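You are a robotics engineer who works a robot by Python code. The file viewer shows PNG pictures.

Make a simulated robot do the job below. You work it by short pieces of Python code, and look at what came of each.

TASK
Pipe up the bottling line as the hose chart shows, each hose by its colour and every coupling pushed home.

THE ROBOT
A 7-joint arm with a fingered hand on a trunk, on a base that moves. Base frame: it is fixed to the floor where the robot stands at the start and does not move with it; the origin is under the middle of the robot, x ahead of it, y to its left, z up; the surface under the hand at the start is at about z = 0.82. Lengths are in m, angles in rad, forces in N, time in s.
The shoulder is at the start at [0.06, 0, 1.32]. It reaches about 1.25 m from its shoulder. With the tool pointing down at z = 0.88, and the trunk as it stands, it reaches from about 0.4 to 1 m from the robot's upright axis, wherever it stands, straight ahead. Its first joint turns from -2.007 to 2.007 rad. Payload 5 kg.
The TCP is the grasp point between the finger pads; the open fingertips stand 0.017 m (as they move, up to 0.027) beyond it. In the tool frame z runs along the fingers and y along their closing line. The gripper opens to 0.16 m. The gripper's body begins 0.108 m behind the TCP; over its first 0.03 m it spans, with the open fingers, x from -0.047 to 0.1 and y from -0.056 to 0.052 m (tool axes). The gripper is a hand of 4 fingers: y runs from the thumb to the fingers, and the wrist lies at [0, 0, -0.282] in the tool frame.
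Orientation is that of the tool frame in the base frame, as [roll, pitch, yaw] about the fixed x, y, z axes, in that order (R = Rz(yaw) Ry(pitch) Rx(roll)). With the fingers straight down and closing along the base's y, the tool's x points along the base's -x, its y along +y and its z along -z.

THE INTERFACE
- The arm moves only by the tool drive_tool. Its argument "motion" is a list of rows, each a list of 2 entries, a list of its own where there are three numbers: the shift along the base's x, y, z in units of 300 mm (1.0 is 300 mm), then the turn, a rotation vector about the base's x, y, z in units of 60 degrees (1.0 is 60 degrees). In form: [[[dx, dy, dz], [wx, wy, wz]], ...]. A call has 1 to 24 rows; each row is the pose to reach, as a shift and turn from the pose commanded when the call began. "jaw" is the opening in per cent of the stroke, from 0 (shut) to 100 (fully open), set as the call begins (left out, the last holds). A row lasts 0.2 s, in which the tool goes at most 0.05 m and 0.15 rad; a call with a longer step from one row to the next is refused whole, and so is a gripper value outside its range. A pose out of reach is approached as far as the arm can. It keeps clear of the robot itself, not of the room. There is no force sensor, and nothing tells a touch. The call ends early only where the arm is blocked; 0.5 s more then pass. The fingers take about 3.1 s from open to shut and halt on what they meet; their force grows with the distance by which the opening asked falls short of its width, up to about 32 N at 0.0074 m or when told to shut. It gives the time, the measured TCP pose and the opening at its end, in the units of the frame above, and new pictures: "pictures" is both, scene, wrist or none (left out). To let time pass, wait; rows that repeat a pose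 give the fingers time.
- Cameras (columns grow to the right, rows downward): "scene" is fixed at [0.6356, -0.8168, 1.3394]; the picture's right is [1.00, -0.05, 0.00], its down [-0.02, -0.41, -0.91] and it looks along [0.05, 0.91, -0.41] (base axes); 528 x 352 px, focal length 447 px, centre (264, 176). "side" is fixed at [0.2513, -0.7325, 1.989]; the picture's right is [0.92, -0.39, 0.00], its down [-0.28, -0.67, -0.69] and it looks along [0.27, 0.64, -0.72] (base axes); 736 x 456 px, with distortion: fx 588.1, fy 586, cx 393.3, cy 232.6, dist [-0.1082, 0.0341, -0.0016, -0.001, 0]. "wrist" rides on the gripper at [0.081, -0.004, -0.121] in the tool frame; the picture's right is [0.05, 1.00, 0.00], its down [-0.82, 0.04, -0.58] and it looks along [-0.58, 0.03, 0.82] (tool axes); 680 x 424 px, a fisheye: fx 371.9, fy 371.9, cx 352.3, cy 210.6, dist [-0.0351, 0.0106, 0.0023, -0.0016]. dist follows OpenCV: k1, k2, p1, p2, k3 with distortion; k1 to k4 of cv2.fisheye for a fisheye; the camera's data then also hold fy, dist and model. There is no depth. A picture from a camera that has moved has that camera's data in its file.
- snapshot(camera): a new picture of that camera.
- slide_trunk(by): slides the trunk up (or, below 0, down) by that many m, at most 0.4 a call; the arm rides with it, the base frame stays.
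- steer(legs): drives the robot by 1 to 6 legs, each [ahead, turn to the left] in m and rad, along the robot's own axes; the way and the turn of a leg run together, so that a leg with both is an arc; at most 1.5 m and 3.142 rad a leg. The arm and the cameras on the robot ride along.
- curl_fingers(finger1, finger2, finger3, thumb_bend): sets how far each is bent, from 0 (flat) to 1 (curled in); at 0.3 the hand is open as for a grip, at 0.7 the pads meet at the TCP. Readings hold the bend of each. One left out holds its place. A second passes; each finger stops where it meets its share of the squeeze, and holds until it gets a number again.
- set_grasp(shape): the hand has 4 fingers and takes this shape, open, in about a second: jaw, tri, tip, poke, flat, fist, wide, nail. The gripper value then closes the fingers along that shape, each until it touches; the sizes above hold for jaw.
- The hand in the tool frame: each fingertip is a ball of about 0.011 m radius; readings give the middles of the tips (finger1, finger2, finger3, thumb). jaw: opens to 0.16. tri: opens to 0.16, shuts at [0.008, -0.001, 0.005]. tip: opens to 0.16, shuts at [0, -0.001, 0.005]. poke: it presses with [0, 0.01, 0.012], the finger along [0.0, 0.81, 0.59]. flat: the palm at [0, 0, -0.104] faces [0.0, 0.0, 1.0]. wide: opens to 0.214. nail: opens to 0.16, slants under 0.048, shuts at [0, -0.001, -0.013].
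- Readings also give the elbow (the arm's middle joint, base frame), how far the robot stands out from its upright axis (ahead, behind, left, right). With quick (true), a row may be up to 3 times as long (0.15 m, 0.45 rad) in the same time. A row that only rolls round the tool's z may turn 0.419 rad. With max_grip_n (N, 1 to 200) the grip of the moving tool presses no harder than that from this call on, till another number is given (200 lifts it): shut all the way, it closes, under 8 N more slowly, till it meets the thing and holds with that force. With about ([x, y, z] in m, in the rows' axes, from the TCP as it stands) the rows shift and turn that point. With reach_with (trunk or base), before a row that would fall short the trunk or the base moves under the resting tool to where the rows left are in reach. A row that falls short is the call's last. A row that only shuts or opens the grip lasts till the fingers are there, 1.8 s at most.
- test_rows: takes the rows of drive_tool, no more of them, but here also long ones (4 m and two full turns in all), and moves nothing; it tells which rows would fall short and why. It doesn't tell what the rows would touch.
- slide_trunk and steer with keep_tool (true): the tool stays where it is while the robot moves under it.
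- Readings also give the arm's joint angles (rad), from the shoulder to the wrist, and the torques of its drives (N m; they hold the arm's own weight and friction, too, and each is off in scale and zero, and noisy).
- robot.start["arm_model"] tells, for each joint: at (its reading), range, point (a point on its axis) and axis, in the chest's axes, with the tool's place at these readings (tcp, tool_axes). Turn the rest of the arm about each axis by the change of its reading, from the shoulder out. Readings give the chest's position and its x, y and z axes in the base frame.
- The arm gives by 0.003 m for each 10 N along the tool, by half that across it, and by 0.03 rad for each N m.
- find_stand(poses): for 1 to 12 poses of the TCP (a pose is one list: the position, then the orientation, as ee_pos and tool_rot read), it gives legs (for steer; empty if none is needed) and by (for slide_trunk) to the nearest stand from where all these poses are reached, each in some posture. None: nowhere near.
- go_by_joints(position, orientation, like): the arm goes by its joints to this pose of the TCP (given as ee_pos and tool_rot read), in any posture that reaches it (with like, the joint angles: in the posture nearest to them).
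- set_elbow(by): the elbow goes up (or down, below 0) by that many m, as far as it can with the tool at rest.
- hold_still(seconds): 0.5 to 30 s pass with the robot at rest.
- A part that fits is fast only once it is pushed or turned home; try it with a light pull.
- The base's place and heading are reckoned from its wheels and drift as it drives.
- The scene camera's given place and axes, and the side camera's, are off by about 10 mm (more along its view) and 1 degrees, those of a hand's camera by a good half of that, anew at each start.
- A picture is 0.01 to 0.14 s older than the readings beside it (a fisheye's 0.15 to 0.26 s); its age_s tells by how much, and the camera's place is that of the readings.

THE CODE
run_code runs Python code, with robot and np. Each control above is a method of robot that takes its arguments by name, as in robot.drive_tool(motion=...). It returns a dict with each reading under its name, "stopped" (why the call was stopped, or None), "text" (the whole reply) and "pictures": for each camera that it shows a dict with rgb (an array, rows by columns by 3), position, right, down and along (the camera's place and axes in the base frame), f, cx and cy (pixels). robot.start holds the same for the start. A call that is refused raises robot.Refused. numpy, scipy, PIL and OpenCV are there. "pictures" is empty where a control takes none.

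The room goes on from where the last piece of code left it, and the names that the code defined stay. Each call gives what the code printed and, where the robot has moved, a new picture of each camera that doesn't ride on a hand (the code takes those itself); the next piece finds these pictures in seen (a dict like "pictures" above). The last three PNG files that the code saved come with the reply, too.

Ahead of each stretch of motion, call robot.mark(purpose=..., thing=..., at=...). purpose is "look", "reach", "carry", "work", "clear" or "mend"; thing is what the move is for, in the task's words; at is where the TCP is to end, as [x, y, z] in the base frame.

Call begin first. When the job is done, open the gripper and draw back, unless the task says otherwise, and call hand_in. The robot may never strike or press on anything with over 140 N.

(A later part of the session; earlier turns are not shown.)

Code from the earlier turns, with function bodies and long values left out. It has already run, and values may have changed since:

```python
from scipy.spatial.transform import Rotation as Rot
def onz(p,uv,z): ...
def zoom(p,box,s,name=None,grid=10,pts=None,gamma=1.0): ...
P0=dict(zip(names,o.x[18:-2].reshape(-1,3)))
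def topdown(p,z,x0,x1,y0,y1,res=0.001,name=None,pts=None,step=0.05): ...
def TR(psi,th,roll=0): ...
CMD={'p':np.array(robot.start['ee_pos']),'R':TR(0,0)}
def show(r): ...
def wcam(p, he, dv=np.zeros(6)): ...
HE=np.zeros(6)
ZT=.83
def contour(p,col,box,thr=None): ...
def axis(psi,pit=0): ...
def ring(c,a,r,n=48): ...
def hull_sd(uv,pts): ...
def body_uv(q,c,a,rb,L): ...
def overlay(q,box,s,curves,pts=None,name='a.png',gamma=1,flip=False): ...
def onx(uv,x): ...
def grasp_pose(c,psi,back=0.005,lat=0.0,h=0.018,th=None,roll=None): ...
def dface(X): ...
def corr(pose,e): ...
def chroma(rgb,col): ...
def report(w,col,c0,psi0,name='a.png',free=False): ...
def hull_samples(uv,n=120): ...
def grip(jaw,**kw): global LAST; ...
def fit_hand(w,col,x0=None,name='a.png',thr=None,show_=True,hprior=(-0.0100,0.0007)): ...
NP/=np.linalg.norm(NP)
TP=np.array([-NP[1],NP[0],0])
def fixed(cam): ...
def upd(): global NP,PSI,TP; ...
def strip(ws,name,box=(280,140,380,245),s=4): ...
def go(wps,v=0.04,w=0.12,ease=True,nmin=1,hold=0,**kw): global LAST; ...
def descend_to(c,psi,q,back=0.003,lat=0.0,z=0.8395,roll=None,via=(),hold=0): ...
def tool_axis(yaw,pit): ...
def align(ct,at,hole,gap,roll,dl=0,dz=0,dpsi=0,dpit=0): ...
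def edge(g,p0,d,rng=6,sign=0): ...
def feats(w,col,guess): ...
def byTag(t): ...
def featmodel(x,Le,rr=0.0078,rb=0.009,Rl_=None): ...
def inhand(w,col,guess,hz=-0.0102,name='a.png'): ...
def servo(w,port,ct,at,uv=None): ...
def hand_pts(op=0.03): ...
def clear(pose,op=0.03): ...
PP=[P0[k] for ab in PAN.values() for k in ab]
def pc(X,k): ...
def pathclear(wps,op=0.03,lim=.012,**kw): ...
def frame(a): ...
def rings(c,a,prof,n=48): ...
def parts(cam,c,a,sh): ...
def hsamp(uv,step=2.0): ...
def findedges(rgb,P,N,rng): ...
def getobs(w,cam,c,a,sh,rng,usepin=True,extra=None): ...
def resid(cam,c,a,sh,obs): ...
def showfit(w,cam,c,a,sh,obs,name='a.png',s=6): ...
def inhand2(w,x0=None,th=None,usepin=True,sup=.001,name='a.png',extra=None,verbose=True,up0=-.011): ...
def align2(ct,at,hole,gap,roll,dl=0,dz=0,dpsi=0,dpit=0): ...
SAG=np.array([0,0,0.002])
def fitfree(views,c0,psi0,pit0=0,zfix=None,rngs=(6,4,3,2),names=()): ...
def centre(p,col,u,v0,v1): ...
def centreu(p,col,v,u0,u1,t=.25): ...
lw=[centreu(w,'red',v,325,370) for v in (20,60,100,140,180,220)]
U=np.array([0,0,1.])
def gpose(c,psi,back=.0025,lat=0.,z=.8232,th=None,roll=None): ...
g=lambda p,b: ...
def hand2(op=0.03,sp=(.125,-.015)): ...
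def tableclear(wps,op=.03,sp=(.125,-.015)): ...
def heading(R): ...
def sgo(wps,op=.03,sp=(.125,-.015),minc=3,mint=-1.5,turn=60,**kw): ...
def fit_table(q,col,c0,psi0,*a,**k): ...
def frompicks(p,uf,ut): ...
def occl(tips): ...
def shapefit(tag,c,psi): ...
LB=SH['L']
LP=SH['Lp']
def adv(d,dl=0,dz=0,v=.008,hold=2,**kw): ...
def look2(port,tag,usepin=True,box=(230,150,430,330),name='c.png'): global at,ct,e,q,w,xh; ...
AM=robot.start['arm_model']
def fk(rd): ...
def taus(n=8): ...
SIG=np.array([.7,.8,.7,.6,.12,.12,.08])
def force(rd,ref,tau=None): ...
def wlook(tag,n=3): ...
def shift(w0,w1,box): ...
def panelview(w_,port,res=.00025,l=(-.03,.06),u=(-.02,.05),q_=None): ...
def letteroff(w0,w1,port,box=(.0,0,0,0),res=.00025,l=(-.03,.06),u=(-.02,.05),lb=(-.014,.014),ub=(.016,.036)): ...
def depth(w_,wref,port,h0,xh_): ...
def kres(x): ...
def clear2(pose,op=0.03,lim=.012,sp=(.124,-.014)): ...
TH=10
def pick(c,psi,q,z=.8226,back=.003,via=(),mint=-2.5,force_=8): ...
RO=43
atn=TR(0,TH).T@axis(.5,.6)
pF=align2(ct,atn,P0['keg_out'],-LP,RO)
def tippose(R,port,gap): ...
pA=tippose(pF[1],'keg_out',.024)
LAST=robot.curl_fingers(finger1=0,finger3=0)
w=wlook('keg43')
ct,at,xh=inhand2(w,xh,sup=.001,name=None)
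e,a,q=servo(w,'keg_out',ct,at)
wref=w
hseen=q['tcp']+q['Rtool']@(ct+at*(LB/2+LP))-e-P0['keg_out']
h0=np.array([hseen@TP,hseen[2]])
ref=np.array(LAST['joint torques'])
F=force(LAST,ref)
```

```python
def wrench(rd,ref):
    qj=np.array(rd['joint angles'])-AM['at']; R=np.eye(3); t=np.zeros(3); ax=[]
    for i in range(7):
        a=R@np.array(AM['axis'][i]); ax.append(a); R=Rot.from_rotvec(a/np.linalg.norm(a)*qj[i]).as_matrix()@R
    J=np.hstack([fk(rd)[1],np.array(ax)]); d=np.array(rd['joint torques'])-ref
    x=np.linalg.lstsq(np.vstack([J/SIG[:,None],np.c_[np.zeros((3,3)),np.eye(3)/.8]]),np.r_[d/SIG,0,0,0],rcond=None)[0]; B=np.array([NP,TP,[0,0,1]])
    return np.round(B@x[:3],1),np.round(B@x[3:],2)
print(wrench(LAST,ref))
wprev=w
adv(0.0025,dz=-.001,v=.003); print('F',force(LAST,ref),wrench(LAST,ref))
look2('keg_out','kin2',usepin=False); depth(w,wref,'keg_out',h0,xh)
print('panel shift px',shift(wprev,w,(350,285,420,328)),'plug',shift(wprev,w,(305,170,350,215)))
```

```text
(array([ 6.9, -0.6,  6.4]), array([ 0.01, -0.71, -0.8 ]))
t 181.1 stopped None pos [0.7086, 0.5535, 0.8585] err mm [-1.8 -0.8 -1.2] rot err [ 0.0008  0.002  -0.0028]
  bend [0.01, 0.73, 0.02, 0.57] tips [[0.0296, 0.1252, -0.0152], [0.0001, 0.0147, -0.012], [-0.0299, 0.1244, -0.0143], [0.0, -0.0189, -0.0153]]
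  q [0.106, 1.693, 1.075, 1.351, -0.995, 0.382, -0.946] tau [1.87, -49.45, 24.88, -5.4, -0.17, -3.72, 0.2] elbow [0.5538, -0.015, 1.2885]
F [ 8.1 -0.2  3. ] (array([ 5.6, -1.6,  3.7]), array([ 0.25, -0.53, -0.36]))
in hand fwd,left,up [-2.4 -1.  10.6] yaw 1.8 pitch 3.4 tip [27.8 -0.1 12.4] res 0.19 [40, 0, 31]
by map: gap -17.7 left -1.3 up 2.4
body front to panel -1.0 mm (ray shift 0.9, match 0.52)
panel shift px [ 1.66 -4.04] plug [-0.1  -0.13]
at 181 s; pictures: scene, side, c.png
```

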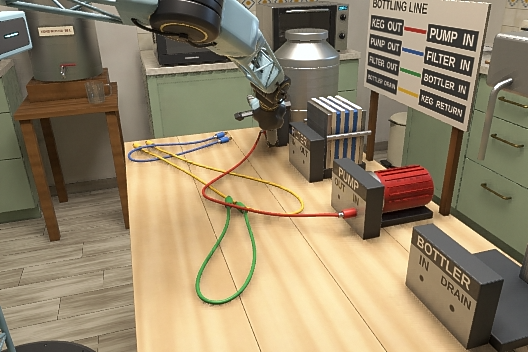

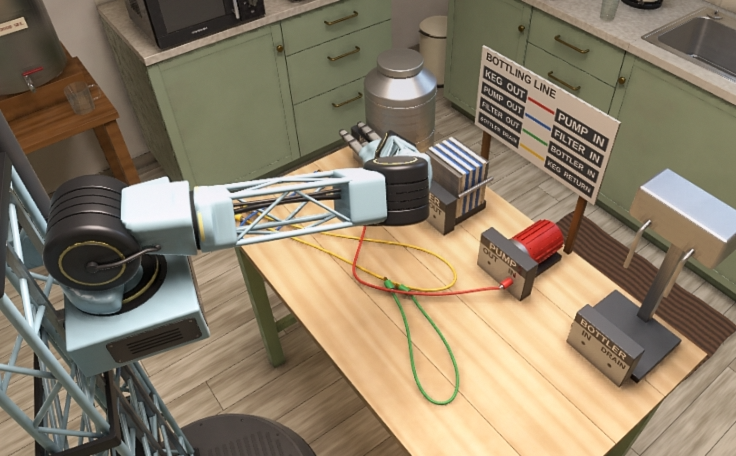

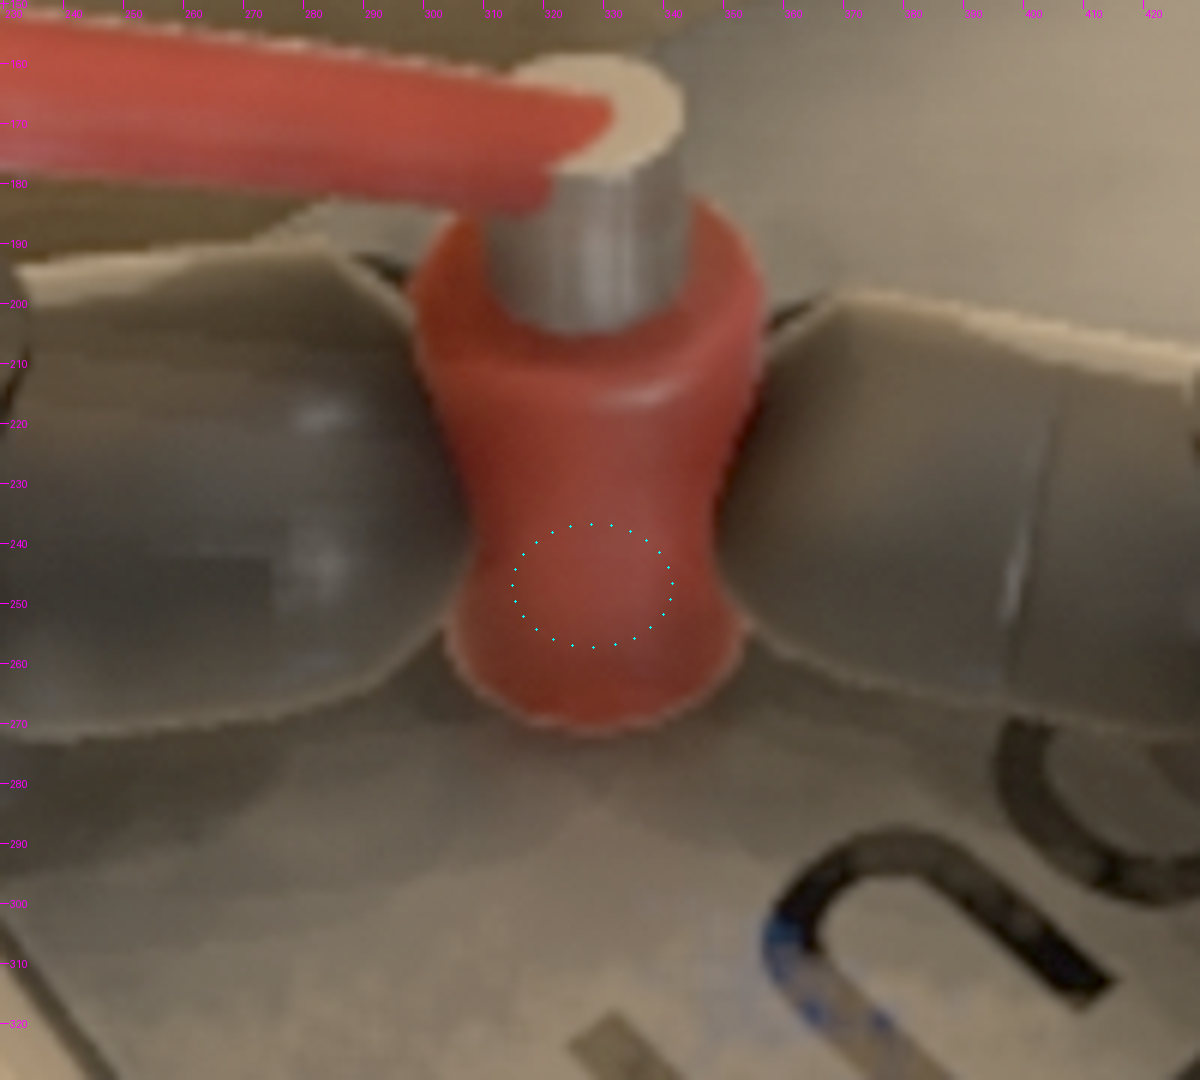

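```python
wprev=w
adv(0.0017,dz=-.0004,v=.003); print('F',force(LAST,ref),wrench(LAST,ref))
w=wlook('kin3'); depth(w,wref,'keg_out',h0,xh)
print('panel shift px',shift(wprev,w,(350,285,420,328)),'plug',shift(wprev,w,(305,170,350,215)))
Sc=fixed('scene'); Sd=fixed('side')
zoom(Sc,(180,170,300,250),10,'a.png'); zoom(Sd,(350,255,450,325),10,'b.png')
topdown(Sc,ZT+.006,0.22,1.0,-0.35,0.7,0.001,'c.png',pts=PP)
```

```text
t 181.8 stopped None pos [0.7087, 0.5535, 0.8584] err mm [-3.4 -1.2 -0.9] rot err [ 0.0008  0.002  -0.0028]
  bend [0.01, 0.73, 0.02, 0.57] tips [[0.0296, 0.1252, -0.0152], [-0.0008, 0.0152, -0.0135], [-0.0299, 0.1244, -0.0143], [0.0, -0.0189, -0.0153]]
  q [0.106, 1.693, 1.075, 1.349, -0.995, 0.384, -0.949] tau [2.6, -49.24, 24.4, -6.2, -0.34, -4.21, 0.19] elbow [0.5511, -0.0128, 1.2872]
F [10.7  0.8  1.2] (array([ 6.7, -1.6,  2.1]), array([ 0.5 , -0.83, -0.56]))
body front to panel -1.3 mm (ray shift 0.4, match 0.52)
panel shift px [ 0.39 -0.96] plug [ 0.73 -0.15]
at 182 s; pictures: scene, side, a.png, b.png, c.png
```

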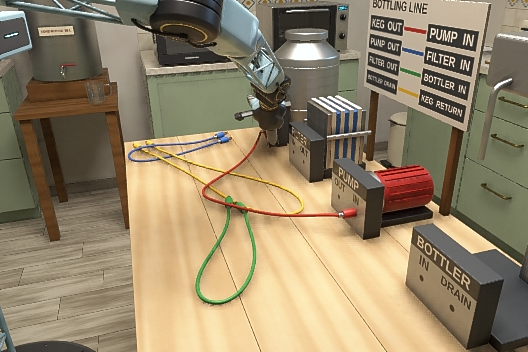

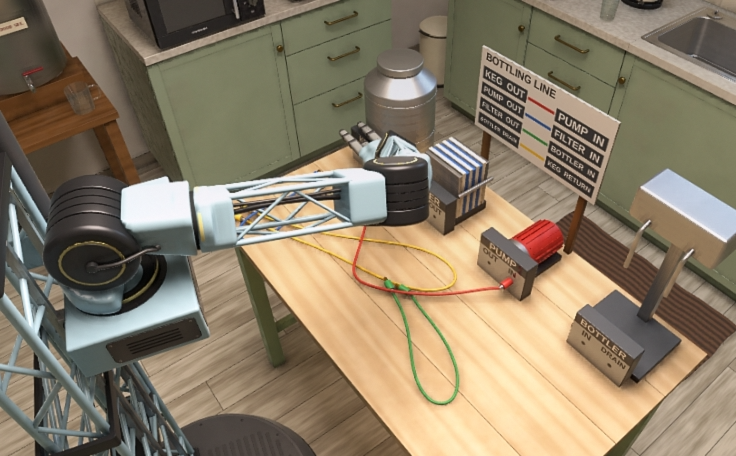

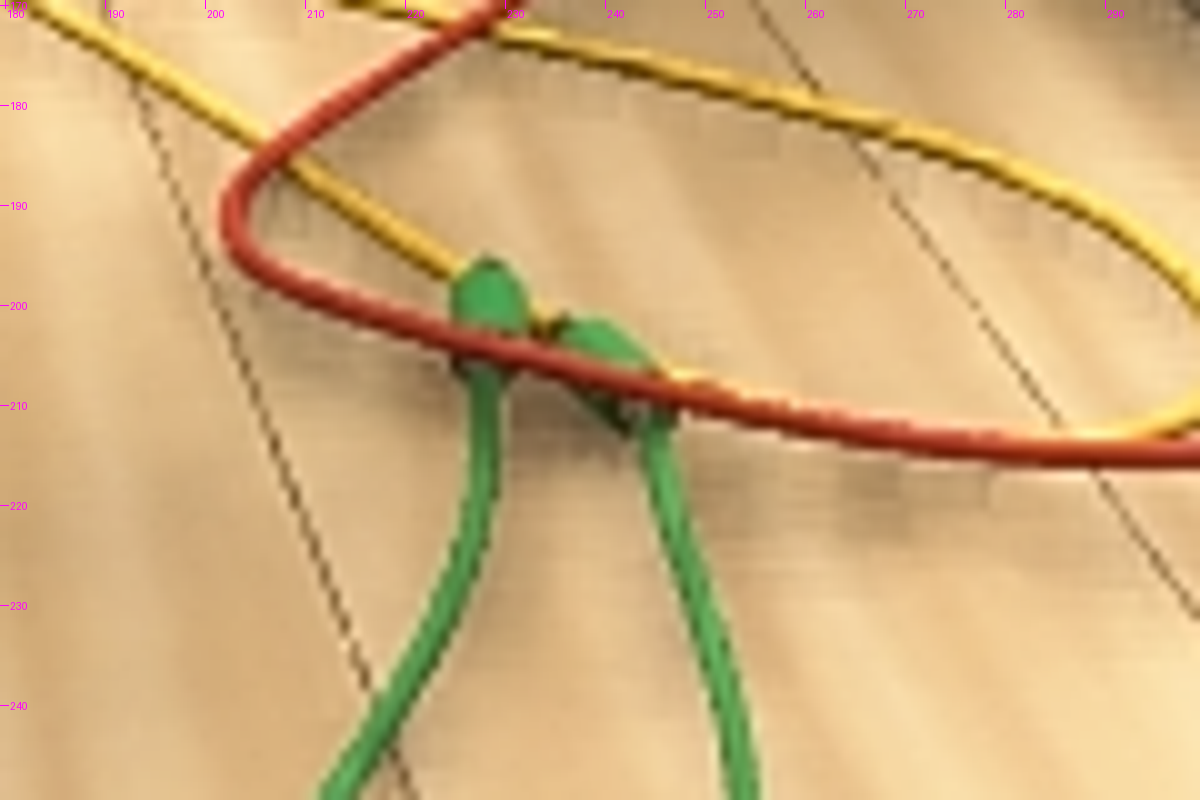

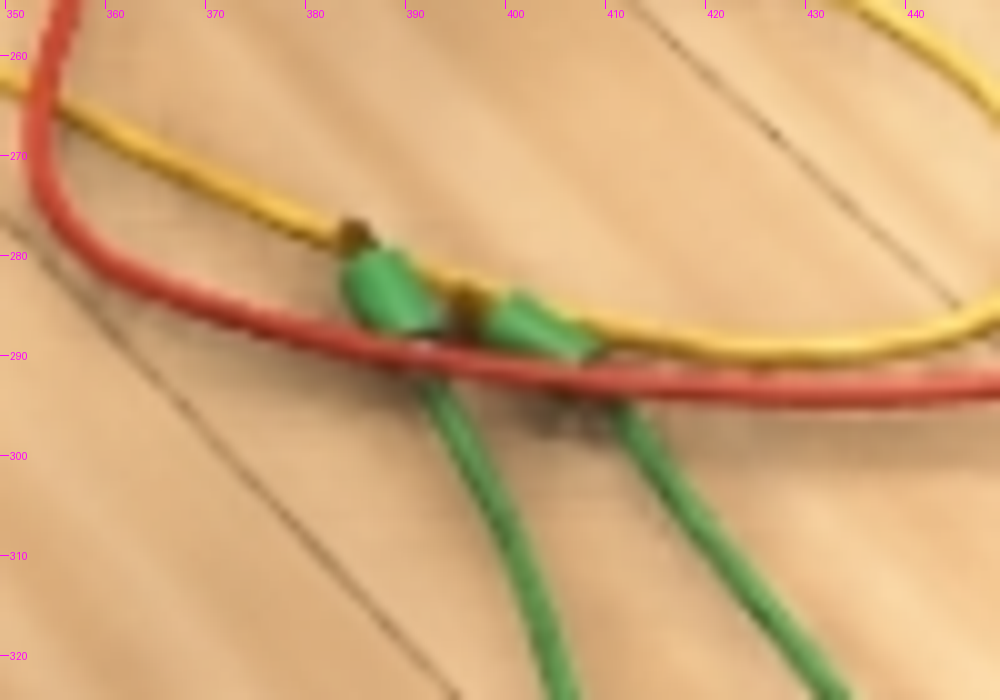

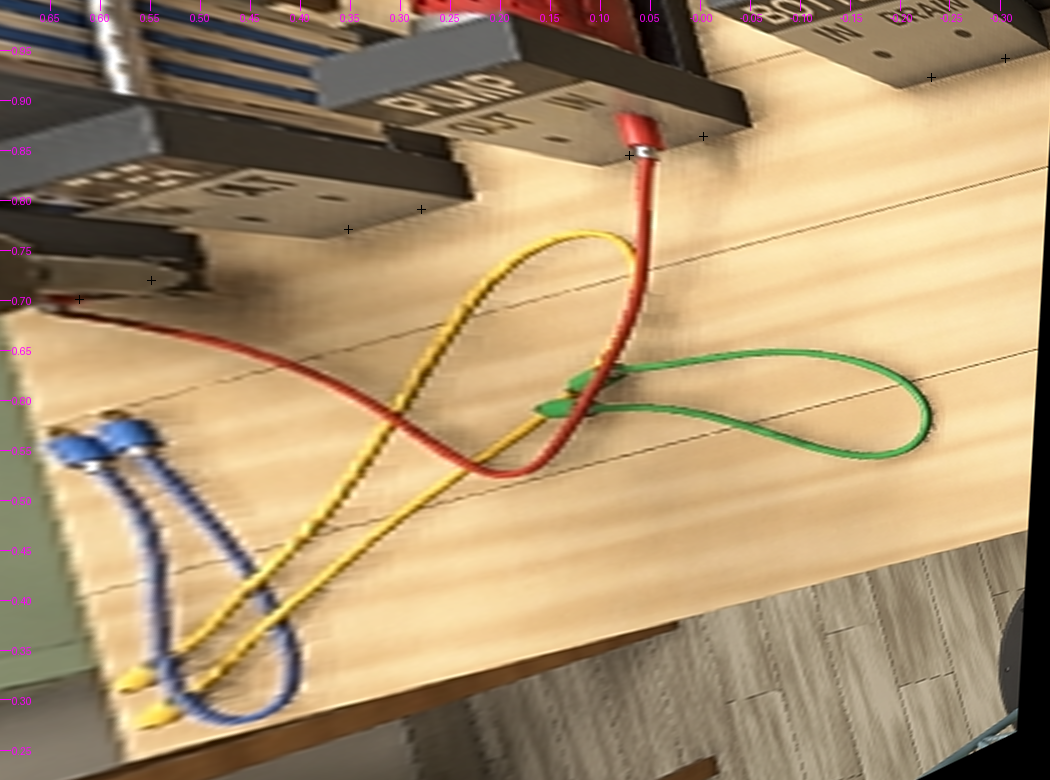

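```python
def release(port_name,back=.0035):
    robot.mark(purpose='clear',thing=port_name,at=[float(k) for k in CMD['p']+[-.04,0,.05]])
    go([(CMD['p']-NP*back,CMD['R'])],hold=2,jaw=18,max_grip_n=8)
release('red hose coupling in KEG OUT')
TH=3; ROLL=2.0
R_=CMD['R']; p_=CMD['p'].copy(); gh=np.array([0.642,-0.03,0]); psg=97
wps=[(p_-NP*.008-TP*.013+[0,0,.028],R_),(p_-NP*.045-TP*.03+[0,0,.065],TR(22,9,32)),(np.array([0.64,0.28,0.935]),TR(55,6,12)),(np.array([0.64,0.03,0.90]),TR(90,3,3)),gpose(gh,psg,back=0,z=.851)]
robot.mark(purpose='reach',thing='green hose',at=[0.642,-0.03,0.823])
sgo(wps,minc=1.5,turn=130,v=0.035,w=0.12,hold=2)
w=wlook('aboveGhose'); q=wcam(w,HE)
lw=np.array([onz(q,centreu(w,'green',v,290,380,t=.05),ZT+.0033) for v in (100,130,160,190,220)]); print(np.round(lw,4))
zoom(w,(0,0,680,424),1.6,'c.png',grid=50,gamma=.8)
Sc=fixed('scene'); zoom(Sc,(235,105,315,165),10,'a.png')
```

```text
t 182.9 stopped None pos [0.7101, 0.554, 0.8575] err mm [ 1.4  0.2 -1.8] rot err [ 0.0008  0.002  -0.0028]
  bend [0.01, 0.7, 0.02, 0.53] tips [[0.0296, 0.1252, -0.0152], [0.0004, 0.0226, -0.0121], [-0.0299, 0.1244, -0.0143], [-0.0001, -0.0258, -0.013]]
  q [0.106, 1.695, 1.077, 1.347, -0.993, 0.384, -0.953] tau [-0.66, -44.31, 22.13, -1.59, 0.43, -1.12, 0.16] elbow [0.5544, -0.0148, 1.2861]
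near: {'keg/f2': (0.6, [0.708, 0.55, 0.867]), 'keg/thumb': (-0.7, [0.708, 0.55, 0.867]), 'kegbody/f3': (-1.0, [0.708, 0.55, 0.867])} table: {}
Traceback (most recent call last):
  File "code124", line 9, in <module>
    sgo(wps,minc=1.5,turn=130,v=0.035,w=0.12,hold=2)
    ~~~^^^^^^^^^^^^^^^^^^^^^^^^^^^^^^^^^^^^^^^^^^^^^
  File "code92", line 33, in sgo
    assert all(v[0]>=minc for v in pc_.values()) and all(v>=mint for v in tc_.values()) and ang<turn,'unsafe (turn %.0f)'%ang
           ^^^^^^^^^^^^^^^^^^^^^^^^^^^^^^^^^^^^^^^^^^^^^^^^^^^^^^^^^^^^^^^^^^^^^^^^^^^^^^^^^^^^^^^^^
AssertionError: unsafe (turn 97)
at 183 s; pictures: scene, side
```

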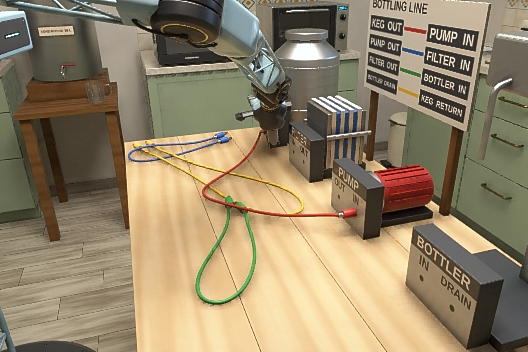

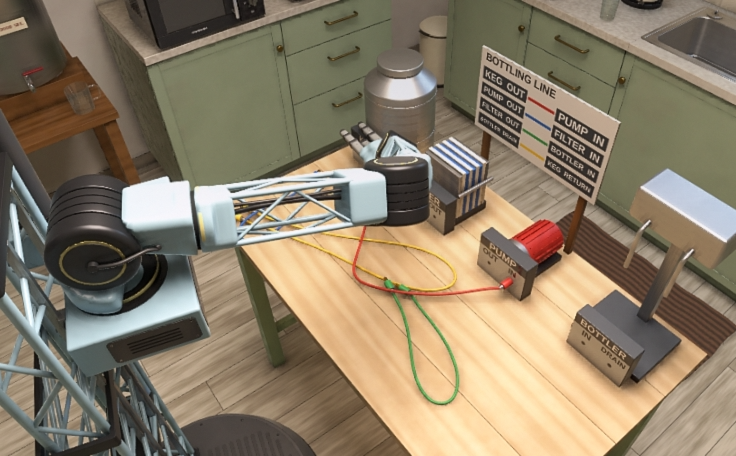

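```python
wps=[(p_-NP*.006-TP*.003+[0,0,.004],R_),(p_-NP*.010-TP*.014+[0,0,.028],R_)]+wps[1:]
sgo(wps,minc=1.0,turn=130,v=0.035,w=0.12,hold=2)
w=wlook('aboveGhose'); q=wcam(w,HE)
lw=np.array([onz(q,centreu(w,'green',v,290,380,t=.05),ZT+.0033) for v in (100,130,160,190,220)]); print(np.round(lw,4))
zoom(w,(0,0,680,424),1.6,'c.png',grid=50,gamma=.8)
Sc=fixed('scene'); zoom(Sc,(235,105,315,165),10,'a.png')
```

```text
near: {'keg/f2': (5.3, [0.704, 0.549, 0.863]), 'keg/f3': (11.3, [0.704, 0.549, 0.863]), 'keg/thumb': (4.1, [0.704, 0.549, 0.863]), 'kegbody/f3': (3.7, [0.704, 0.549, 0.863])} table: {'thumb': 4.1}
t 187.7 stopped None pos [0.6409, -0.0303, 0.8497] err mm [ 0.9 -0.7 -1.3] rot err [ 0.0038 -0.0009  0.0024]
  bend [0.01, 0.68, 0.02, 0.53] tips [[0.0296, 0.1252, -0.0152], [-0.0005, 0.0252, -0.0126], [-0.0299, 0.1244, -0.0143], [0.0004, -0.0266, -0.0138]]
  q [0.726, 1.328, 0.813, 1.874, -1.443, 0.761, -2.292] tau [-1.52, -39.83, 16.07, -1.83, -0.01, -0.13, 0.18] elbow [0.4502, -0.303, 1.4561]
[[ 0.6477 -0.061   0.8237]
 [ 0.6471 -0.0481  0.8237]
 [ 0.646  -0.0343  0.8237]
 [ 0.6442 -0.0192  0.8237]
 [ 0.642  -0.0023  0.8237]]
at 188 s; pictures: scene, side, c.png, a.png
```

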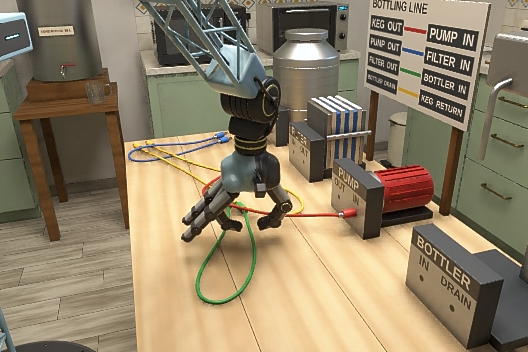

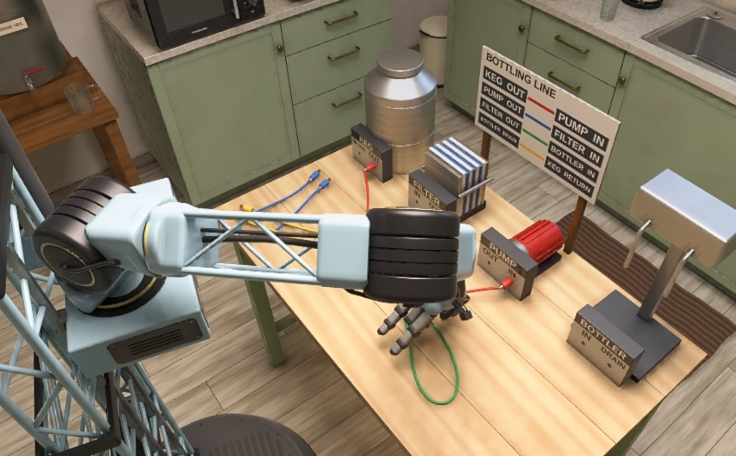

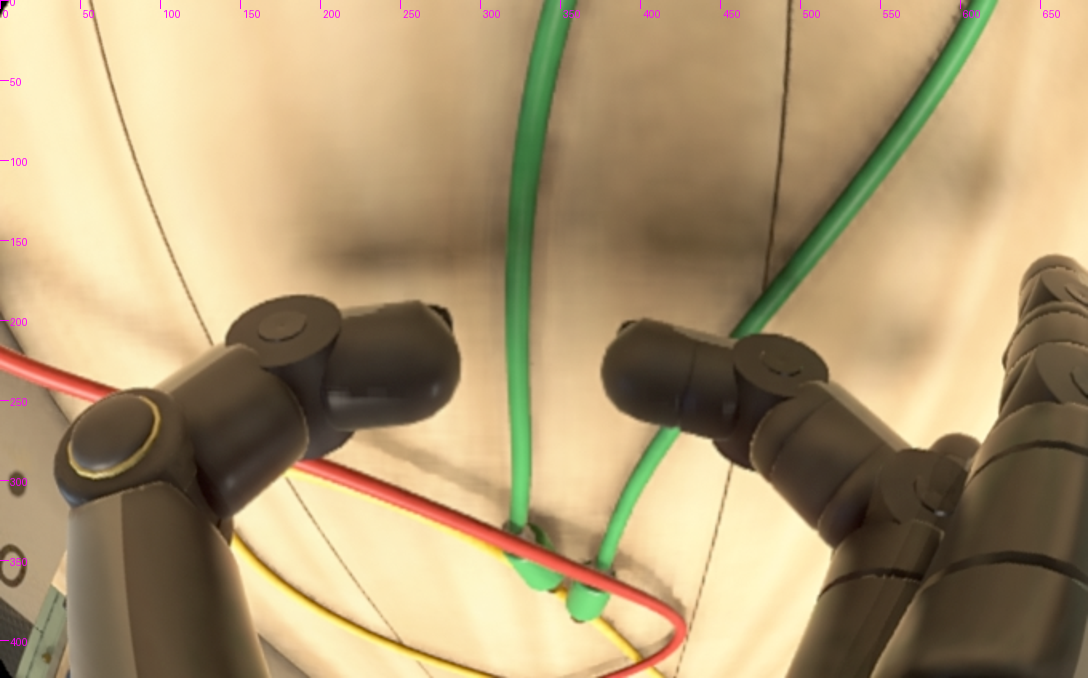

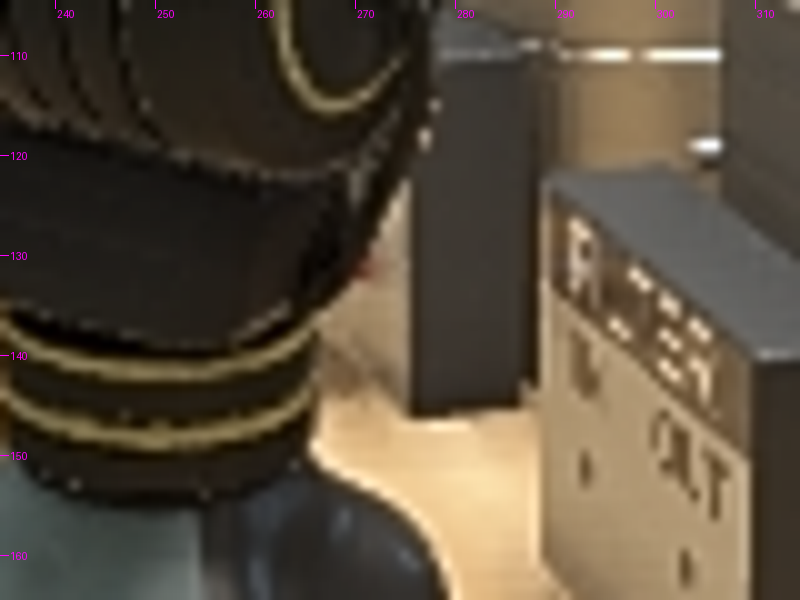

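```python
gh=np.array([0.6455,-0.03,0]); psg=96
w0=pick(gh,psg,q,z=.8222,back=0,force_=10)
w=wlook('gripGhose')
zoom(w,(180,100,500,340),4,'c.png',grid=20,gamma=.6)
```

```text
near: {} table: {'f2': 1.7, 'thumb': -0.4}
t 188.8 stopped None pos [0.6435, -0.03, 0.8208] err mm [ 0.9 -1.  -1.4] rot err [0.0047 0.0001 0.0019]
  bend [0.01, 0.68, 0.02, 0.53] tips [[0.0296, 0.1252, -0.0152], [-0.0005, 0.0252, -0.0126], [-0.0299, 0.1244, -0.0143], [0.0004, -0.0266, -0.0138]]
  q [0.707, 1.377, 0.784, 1.834, -1.473, 0.742, -2.269] tau [-0.88, -41.77, 17.12, -1.64, 0.01, -0.06, 0.1] elbow [0.4558, -0.2989, 1.4321]
t 190.7 stopped None pos [0.6435, -0.0288, 0.8209] err mm [ 0.9  0.2 -1.3] rot err [ 0.0038 -0.001  -0.0002]
  bend [0.01, 0.75, 0.02, 0.61] tips [[0.0296, 0.1252, -0.0152], [-0.0007, 0.0076, -0.0105], [-0.03, 0.123, -0.0134], [-0.0004, -0.0141, -0.0117]]
  q [0.707, 1.374, 0.785, 1.836, -1.473, 0.742, -2.267] tau [-1.28, -38.96, 14.55, -1.73, 0.09, -0.01, 0.18] elbow [0.457, -0.2987, 1.4349]
  width 0.0
at 191 s; pictures: scene, side, c.png
```

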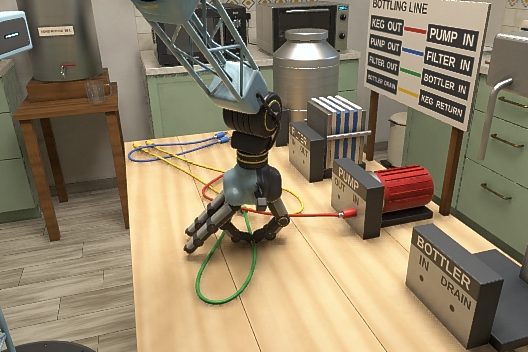

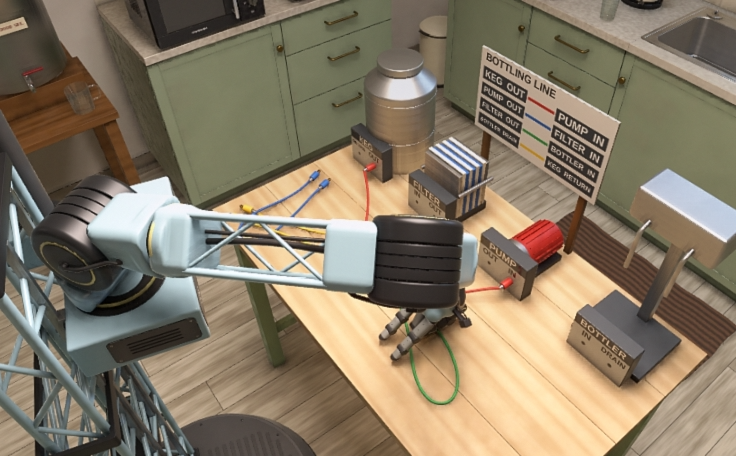

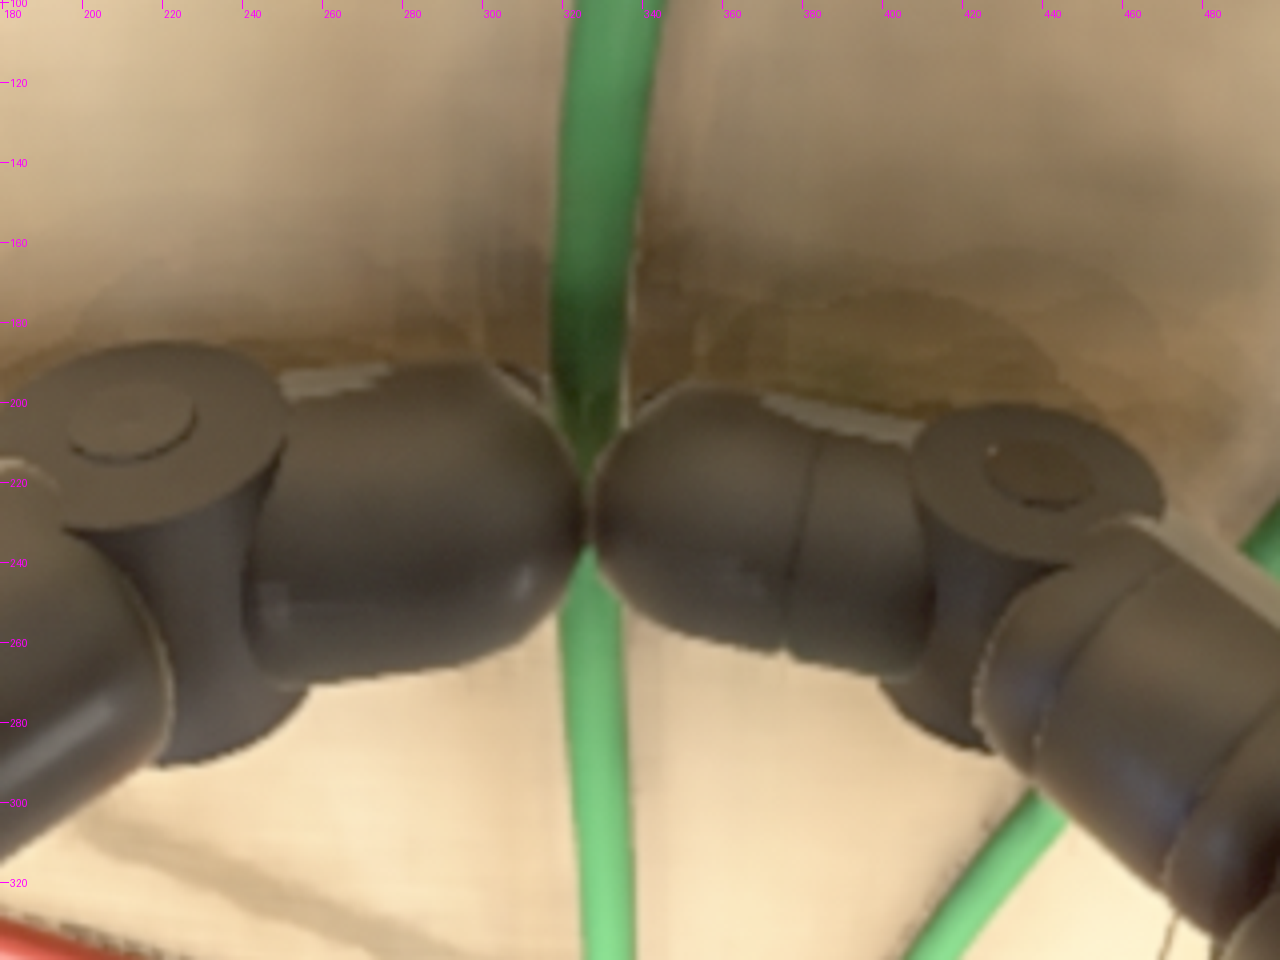

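```python
robot.mark(purpose='carry',thing='green hose',at=[0.74,-0.17,0.835])
p_=CMD['p'].copy()
sgo([(p_+[0.008,-0.002,0.008],TR(97,3,5)),(p_+[0.045,-0.025,0.013],TR(102,3,7))],op=.001,v=0.012,w=0.06,hold=2)
w=wlook('dragG')
zoom(w,(0,0,680,424),1.6,'c.png',grid=50,gamma=.8)
```

```text
t 192.7 stopped None pos [0.6874, -0.0541, 0.8323] err mm [-0.2 -0.1 -2.9] rot err [0.0015 0.0026 0.0039]
  bend [0.27, 0.75, 0.18, 0.84] tips [[0.0291, 0.0952, 0.0042], [-0.0007, 0.0076, -0.0105], [-0.0296, 0.1028, 0.0026], [-0.0003, -0.014, -0.0134]]
  q [0.698, 1.417, 0.848, 1.653, -1.29, 0.918, -2.599] tau [-0.03, -42.9, 17.63, -2.96, 0.01, 0.12, 0.22] elbow [0.4617, -0.2944, 1.4117]
at 193 s; pictures: scene, side, c.png
```

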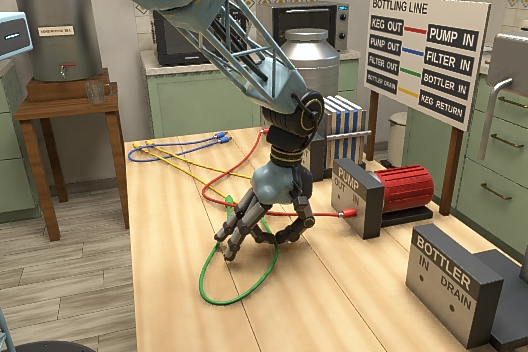

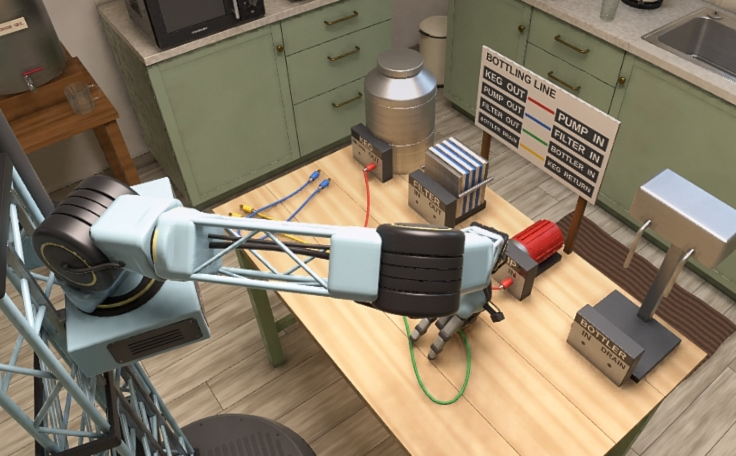

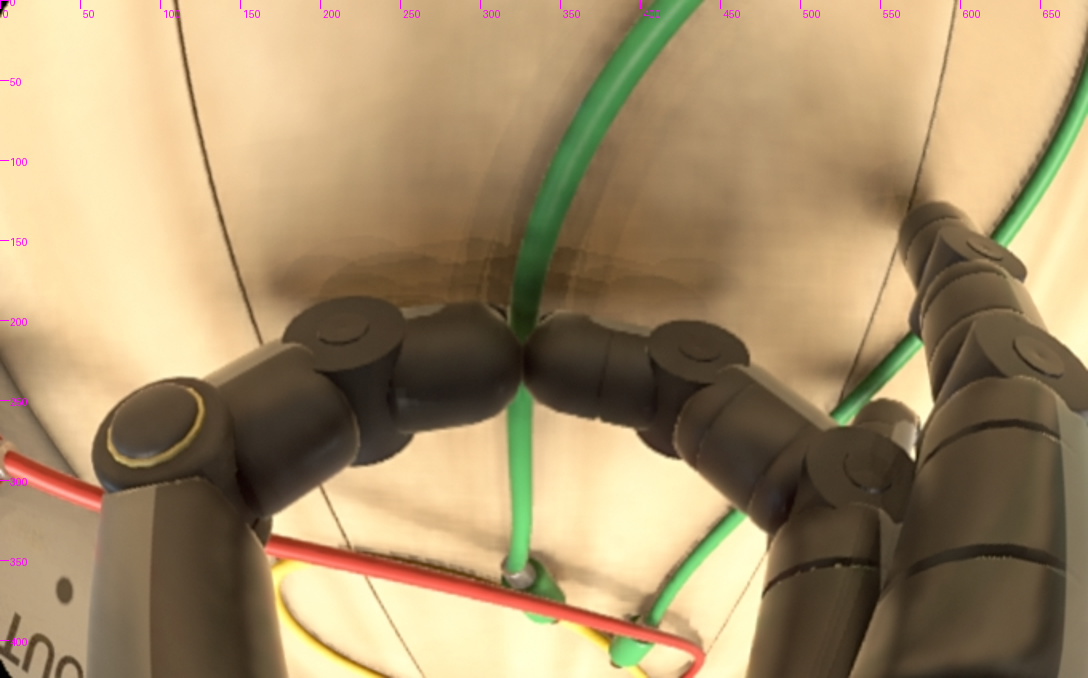

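```python
sgo([(np.array([0.725,-0.11,0.838]),TR(102,3,7)),(np.array([0.755,-0.20,0.835]),TR(100,3,7))],op=.001,sp=(.095,.004),v=0.018,w=0.06,hold=2)
w=wlook('dragG2'); q=wcam(w,HE)
zoom(w,(0,0,680,424),1.6,'c.png',grid=50,gamma=.8)
```

```text
t 195.4 stopped None pos [0.7546, -0.2009, 0.8326] err mm [-0.4 -0.9 -2.4] rot err [0.0026 0.0027 0.0058]
  bend [0.27, 0.75, 0.18, 0.84] tips [[0.0291, 0.0952, 0.0042], [-0.0007, 0.0076, -0.0105], [-0.0296, 0.1028, 0.0026], [-0.0003, -0.014, -0.0134]]
  q [0.785, 1.473, 0.866, 1.358, -1.175, 1.025, -2.941] tau [-1.24, -47.39, 16.7, -4.91, -0.02, 0.32, 0.3] elbow [0.435, -0.3303, 1.3818]
at 196 s; pictures: scene, side, c.png
```

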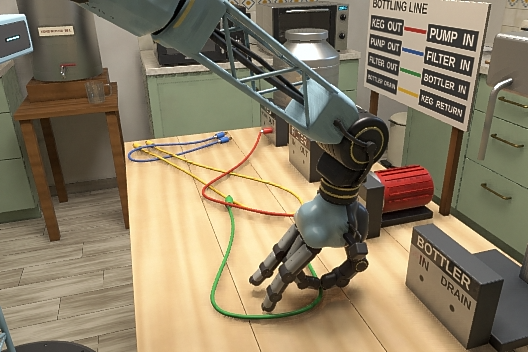

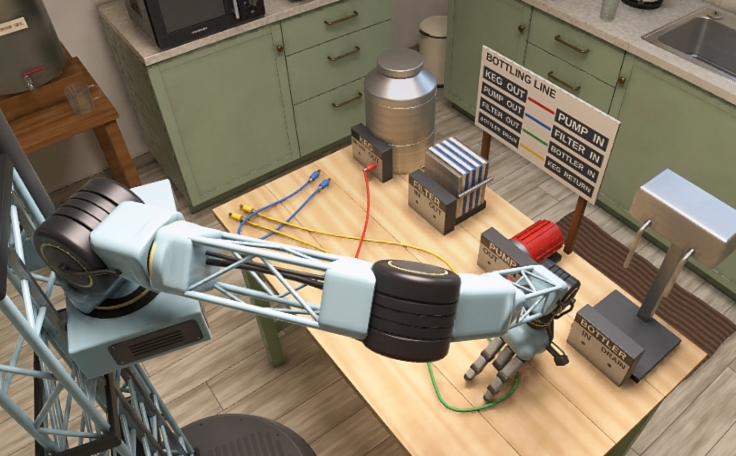

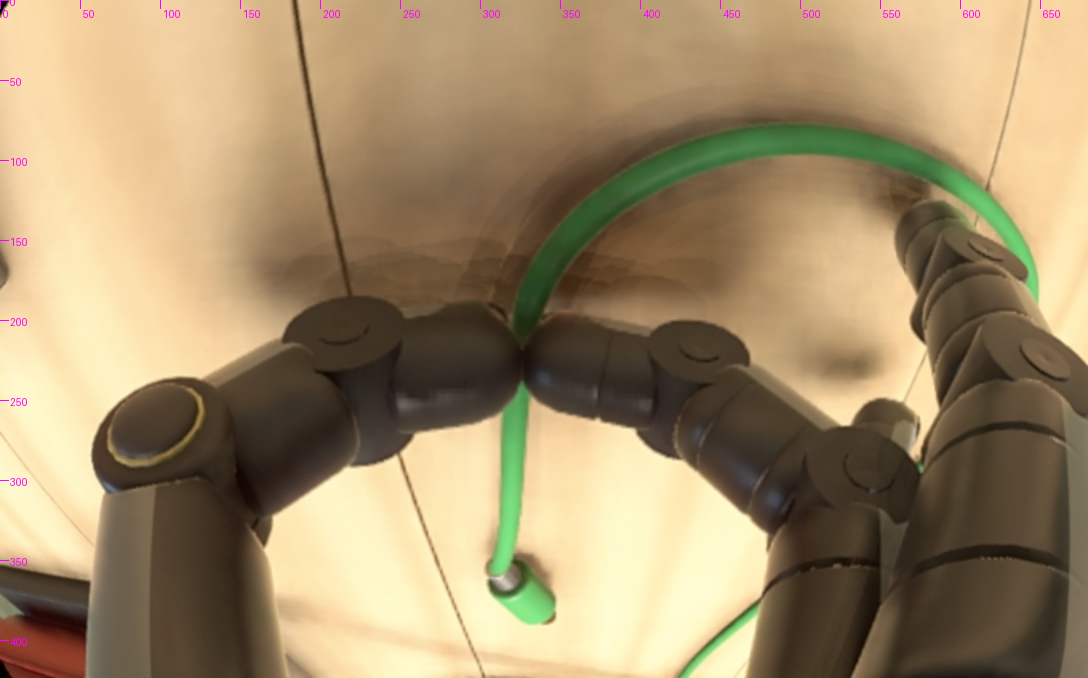

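```python
robot.mark(purpose='carry',thing='green hose',at=[0.70,-0.275,0.845])
wps=[(np.array([0.752,-0.205,0.885]),TR(92,0,6)),(np.array([0.748,-0.225,0.932]),TR(60,-4,6)),(np.array([0.752,-0.26,0.935]),TR(12,-5,6))]
sgo(wps,op=.001,sp=(.095,.004),turn=110,v=0.016,w=0.09,hold=3)
w=wlook('hangG',1); q=wcam(w,HE)
zoom(w,(0,0,680,424),1.6,'c.png',grid=50,gamma=.8)
Sc=fixed('scene'); zoom(Sc,(200,170,480,340),4.5,'a.png',grid=20)
```

```text
t 200.3 stopped None pos [0.7524, -0.262, 0.9317] err mm [ 0.4 -2.  -3.3] rot err [ 0.0006 -0.0007  0.003 ]
  bend [0.27, 0.75, 0.18, 0.84] tips [[0.0291, 0.0952, 0.0042], [-0.0007, 0.0076, -0.0105], [-0.0296, 0.1028, 0.0026], [-0.0003, -0.014, -0.0134]]
  q [0.815, 1.255, 0.74, 1.398, -0.853, 0.969, -1.641] tau [-0.78, -47.37, 15.2, -6.66, 0.15, 0.21, 0.28] elbow [0.4145, -0.3316, 1.487]
at 201 s; pictures: scene, side, c.png, a.png
```

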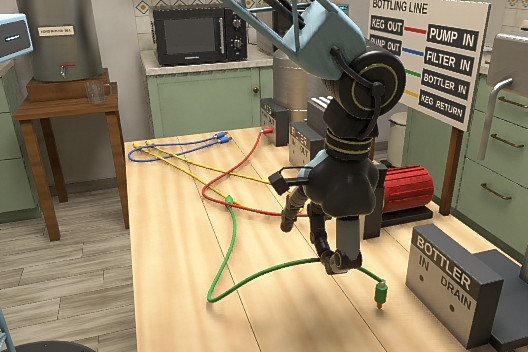

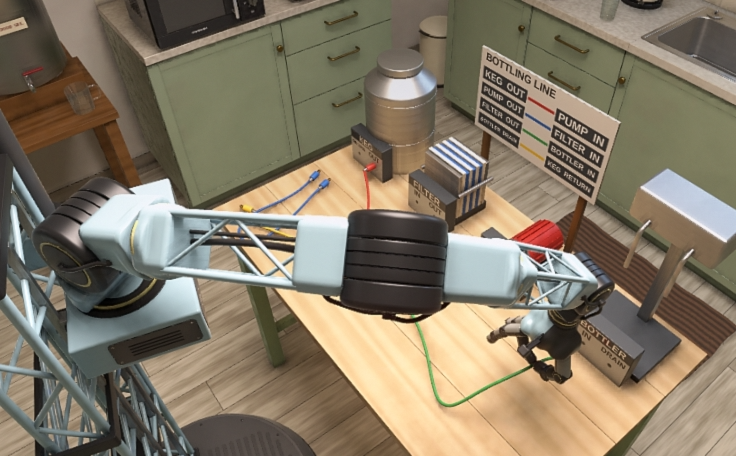

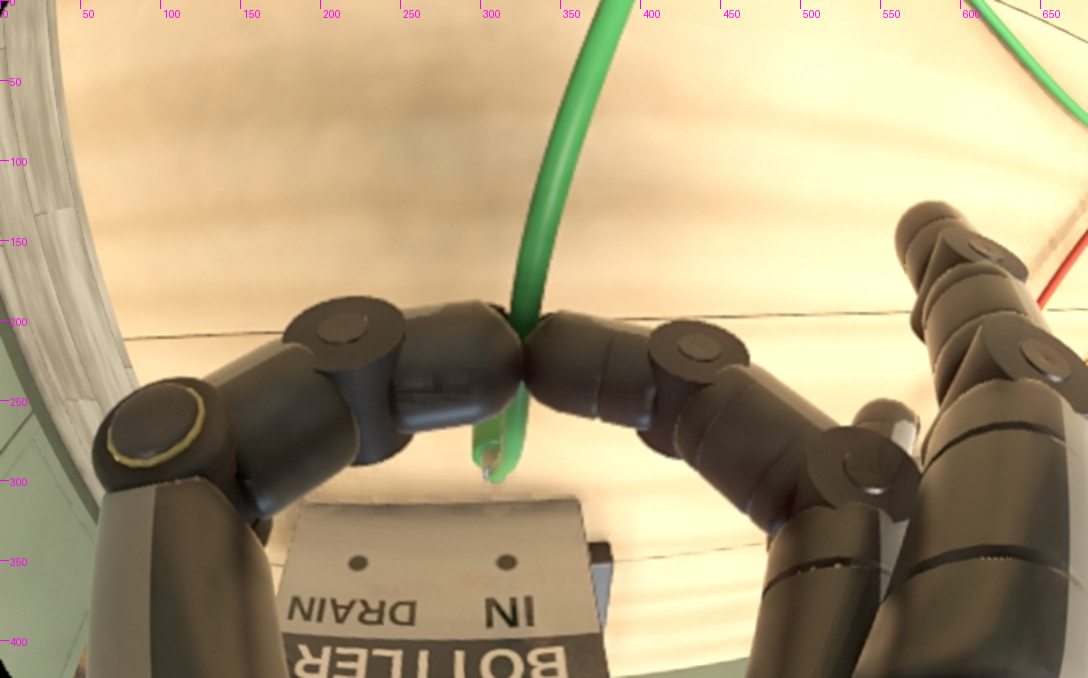

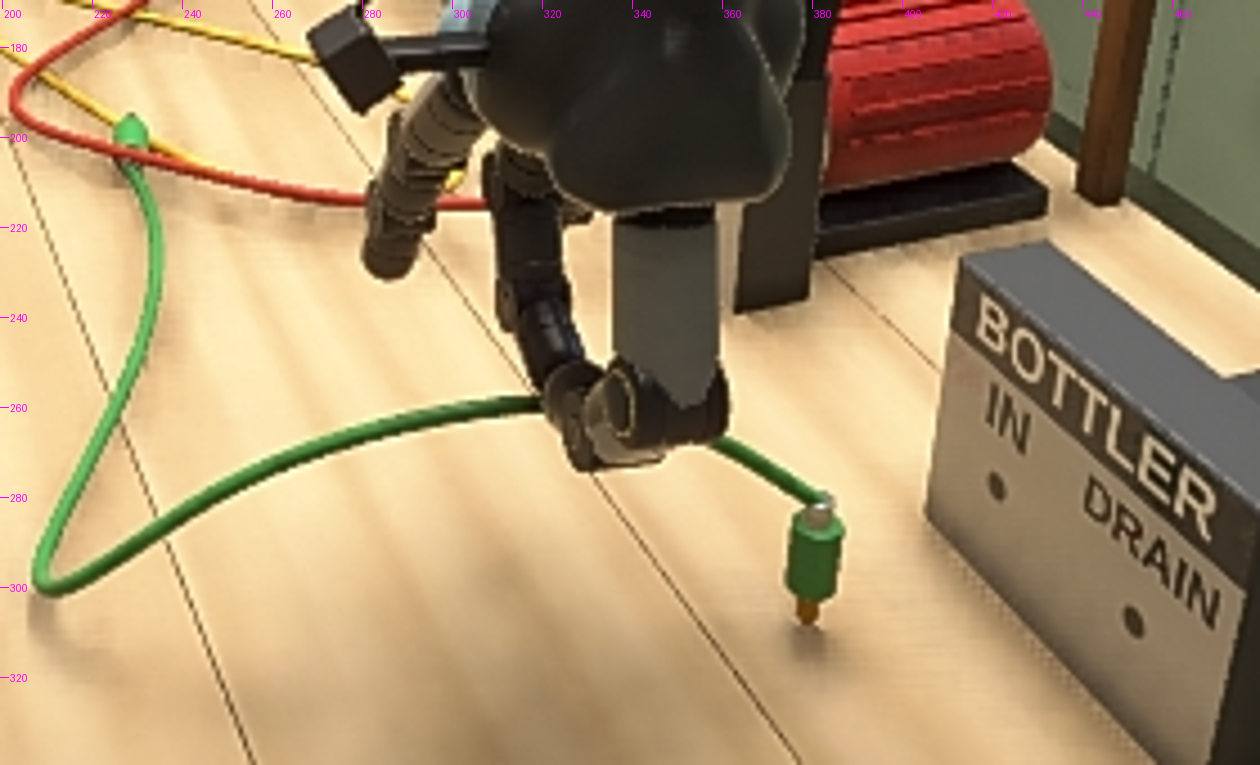

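```python
p0=CMD['p'].copy()
wps=[(p0-NP*.003-U*.012,TR(11,-5,6)),(p0-NP*.026-U*.026,TR(10,-5,7)),(p0-NP*.05-U*.052,TR(9,-4,7)),(p0-NP*.072-U*.097,TR(8,-2,7))]
sgo(wps,op=.001,sp=(.095,.004),v=0.014,w=0.07)
go([(CMD['p']+[0,0,-.001],CMD['R'])],hold=2,jaw=18,max_grip_n=8)
w=wlook('laidG',2); q=wcam(w,HE)
zoom(w,(200,200,480,424),4,'c.png',grid=20,gamma=.8)
Sc=fixed('scene'); zoom(Sc,(300,260,420,340),8,'a.png',grid=10)
```

```text
t 203.0 stopped None pos [0.6824, -0.28, 0.8372] err mm [ 0.1 -1.8 -0.8] rot err [ 0.0026 -0.0013  0.0006]
  bend [0.27, 0.75, 0.18, 0.84] tips [[0.0291, 0.0952, 0.0042], [-0.0007, 0.0076, -0.0105], [-0.0296, 0.1028, 0.0026], [-0.0003, -0.014, -0.0134]]
  q [0.901, 1.316, 0.653, 1.536, -0.934, 0.731, -1.557] tau [-0.66, -45.46, 13.82, -4.53, 0.17, 0.0, 0.42] elbow [0.3869, -0.3722, 1.4511]
t 204.1 stopped None pos [0.6824, -0.278, 0.8364] err mm [ 0.1  0.2 -0.6] rot err [ 0.0026 -0.0013  0.0006]
  bend [0.04, 0.68, 0.03, 0.52] tips [[0.0299, 0.1203, -0.0109], [-0.0006, 0.0249, -0.0121], [-0.03, 0.1239, -0.0147], [0.0002, -0.0267, -0.0141]]
  q [0.899, 1.318, 0.651, 1.534, -0.934, 0.73, -1.559] tau [-1.47, -44.61, 13.28, -5.39, 0.08, 0.05, 0.25] elbow [0.3863, -0.3704, 1.4523]
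at 204 s; pictures: scene, side, c.png, a.png
```

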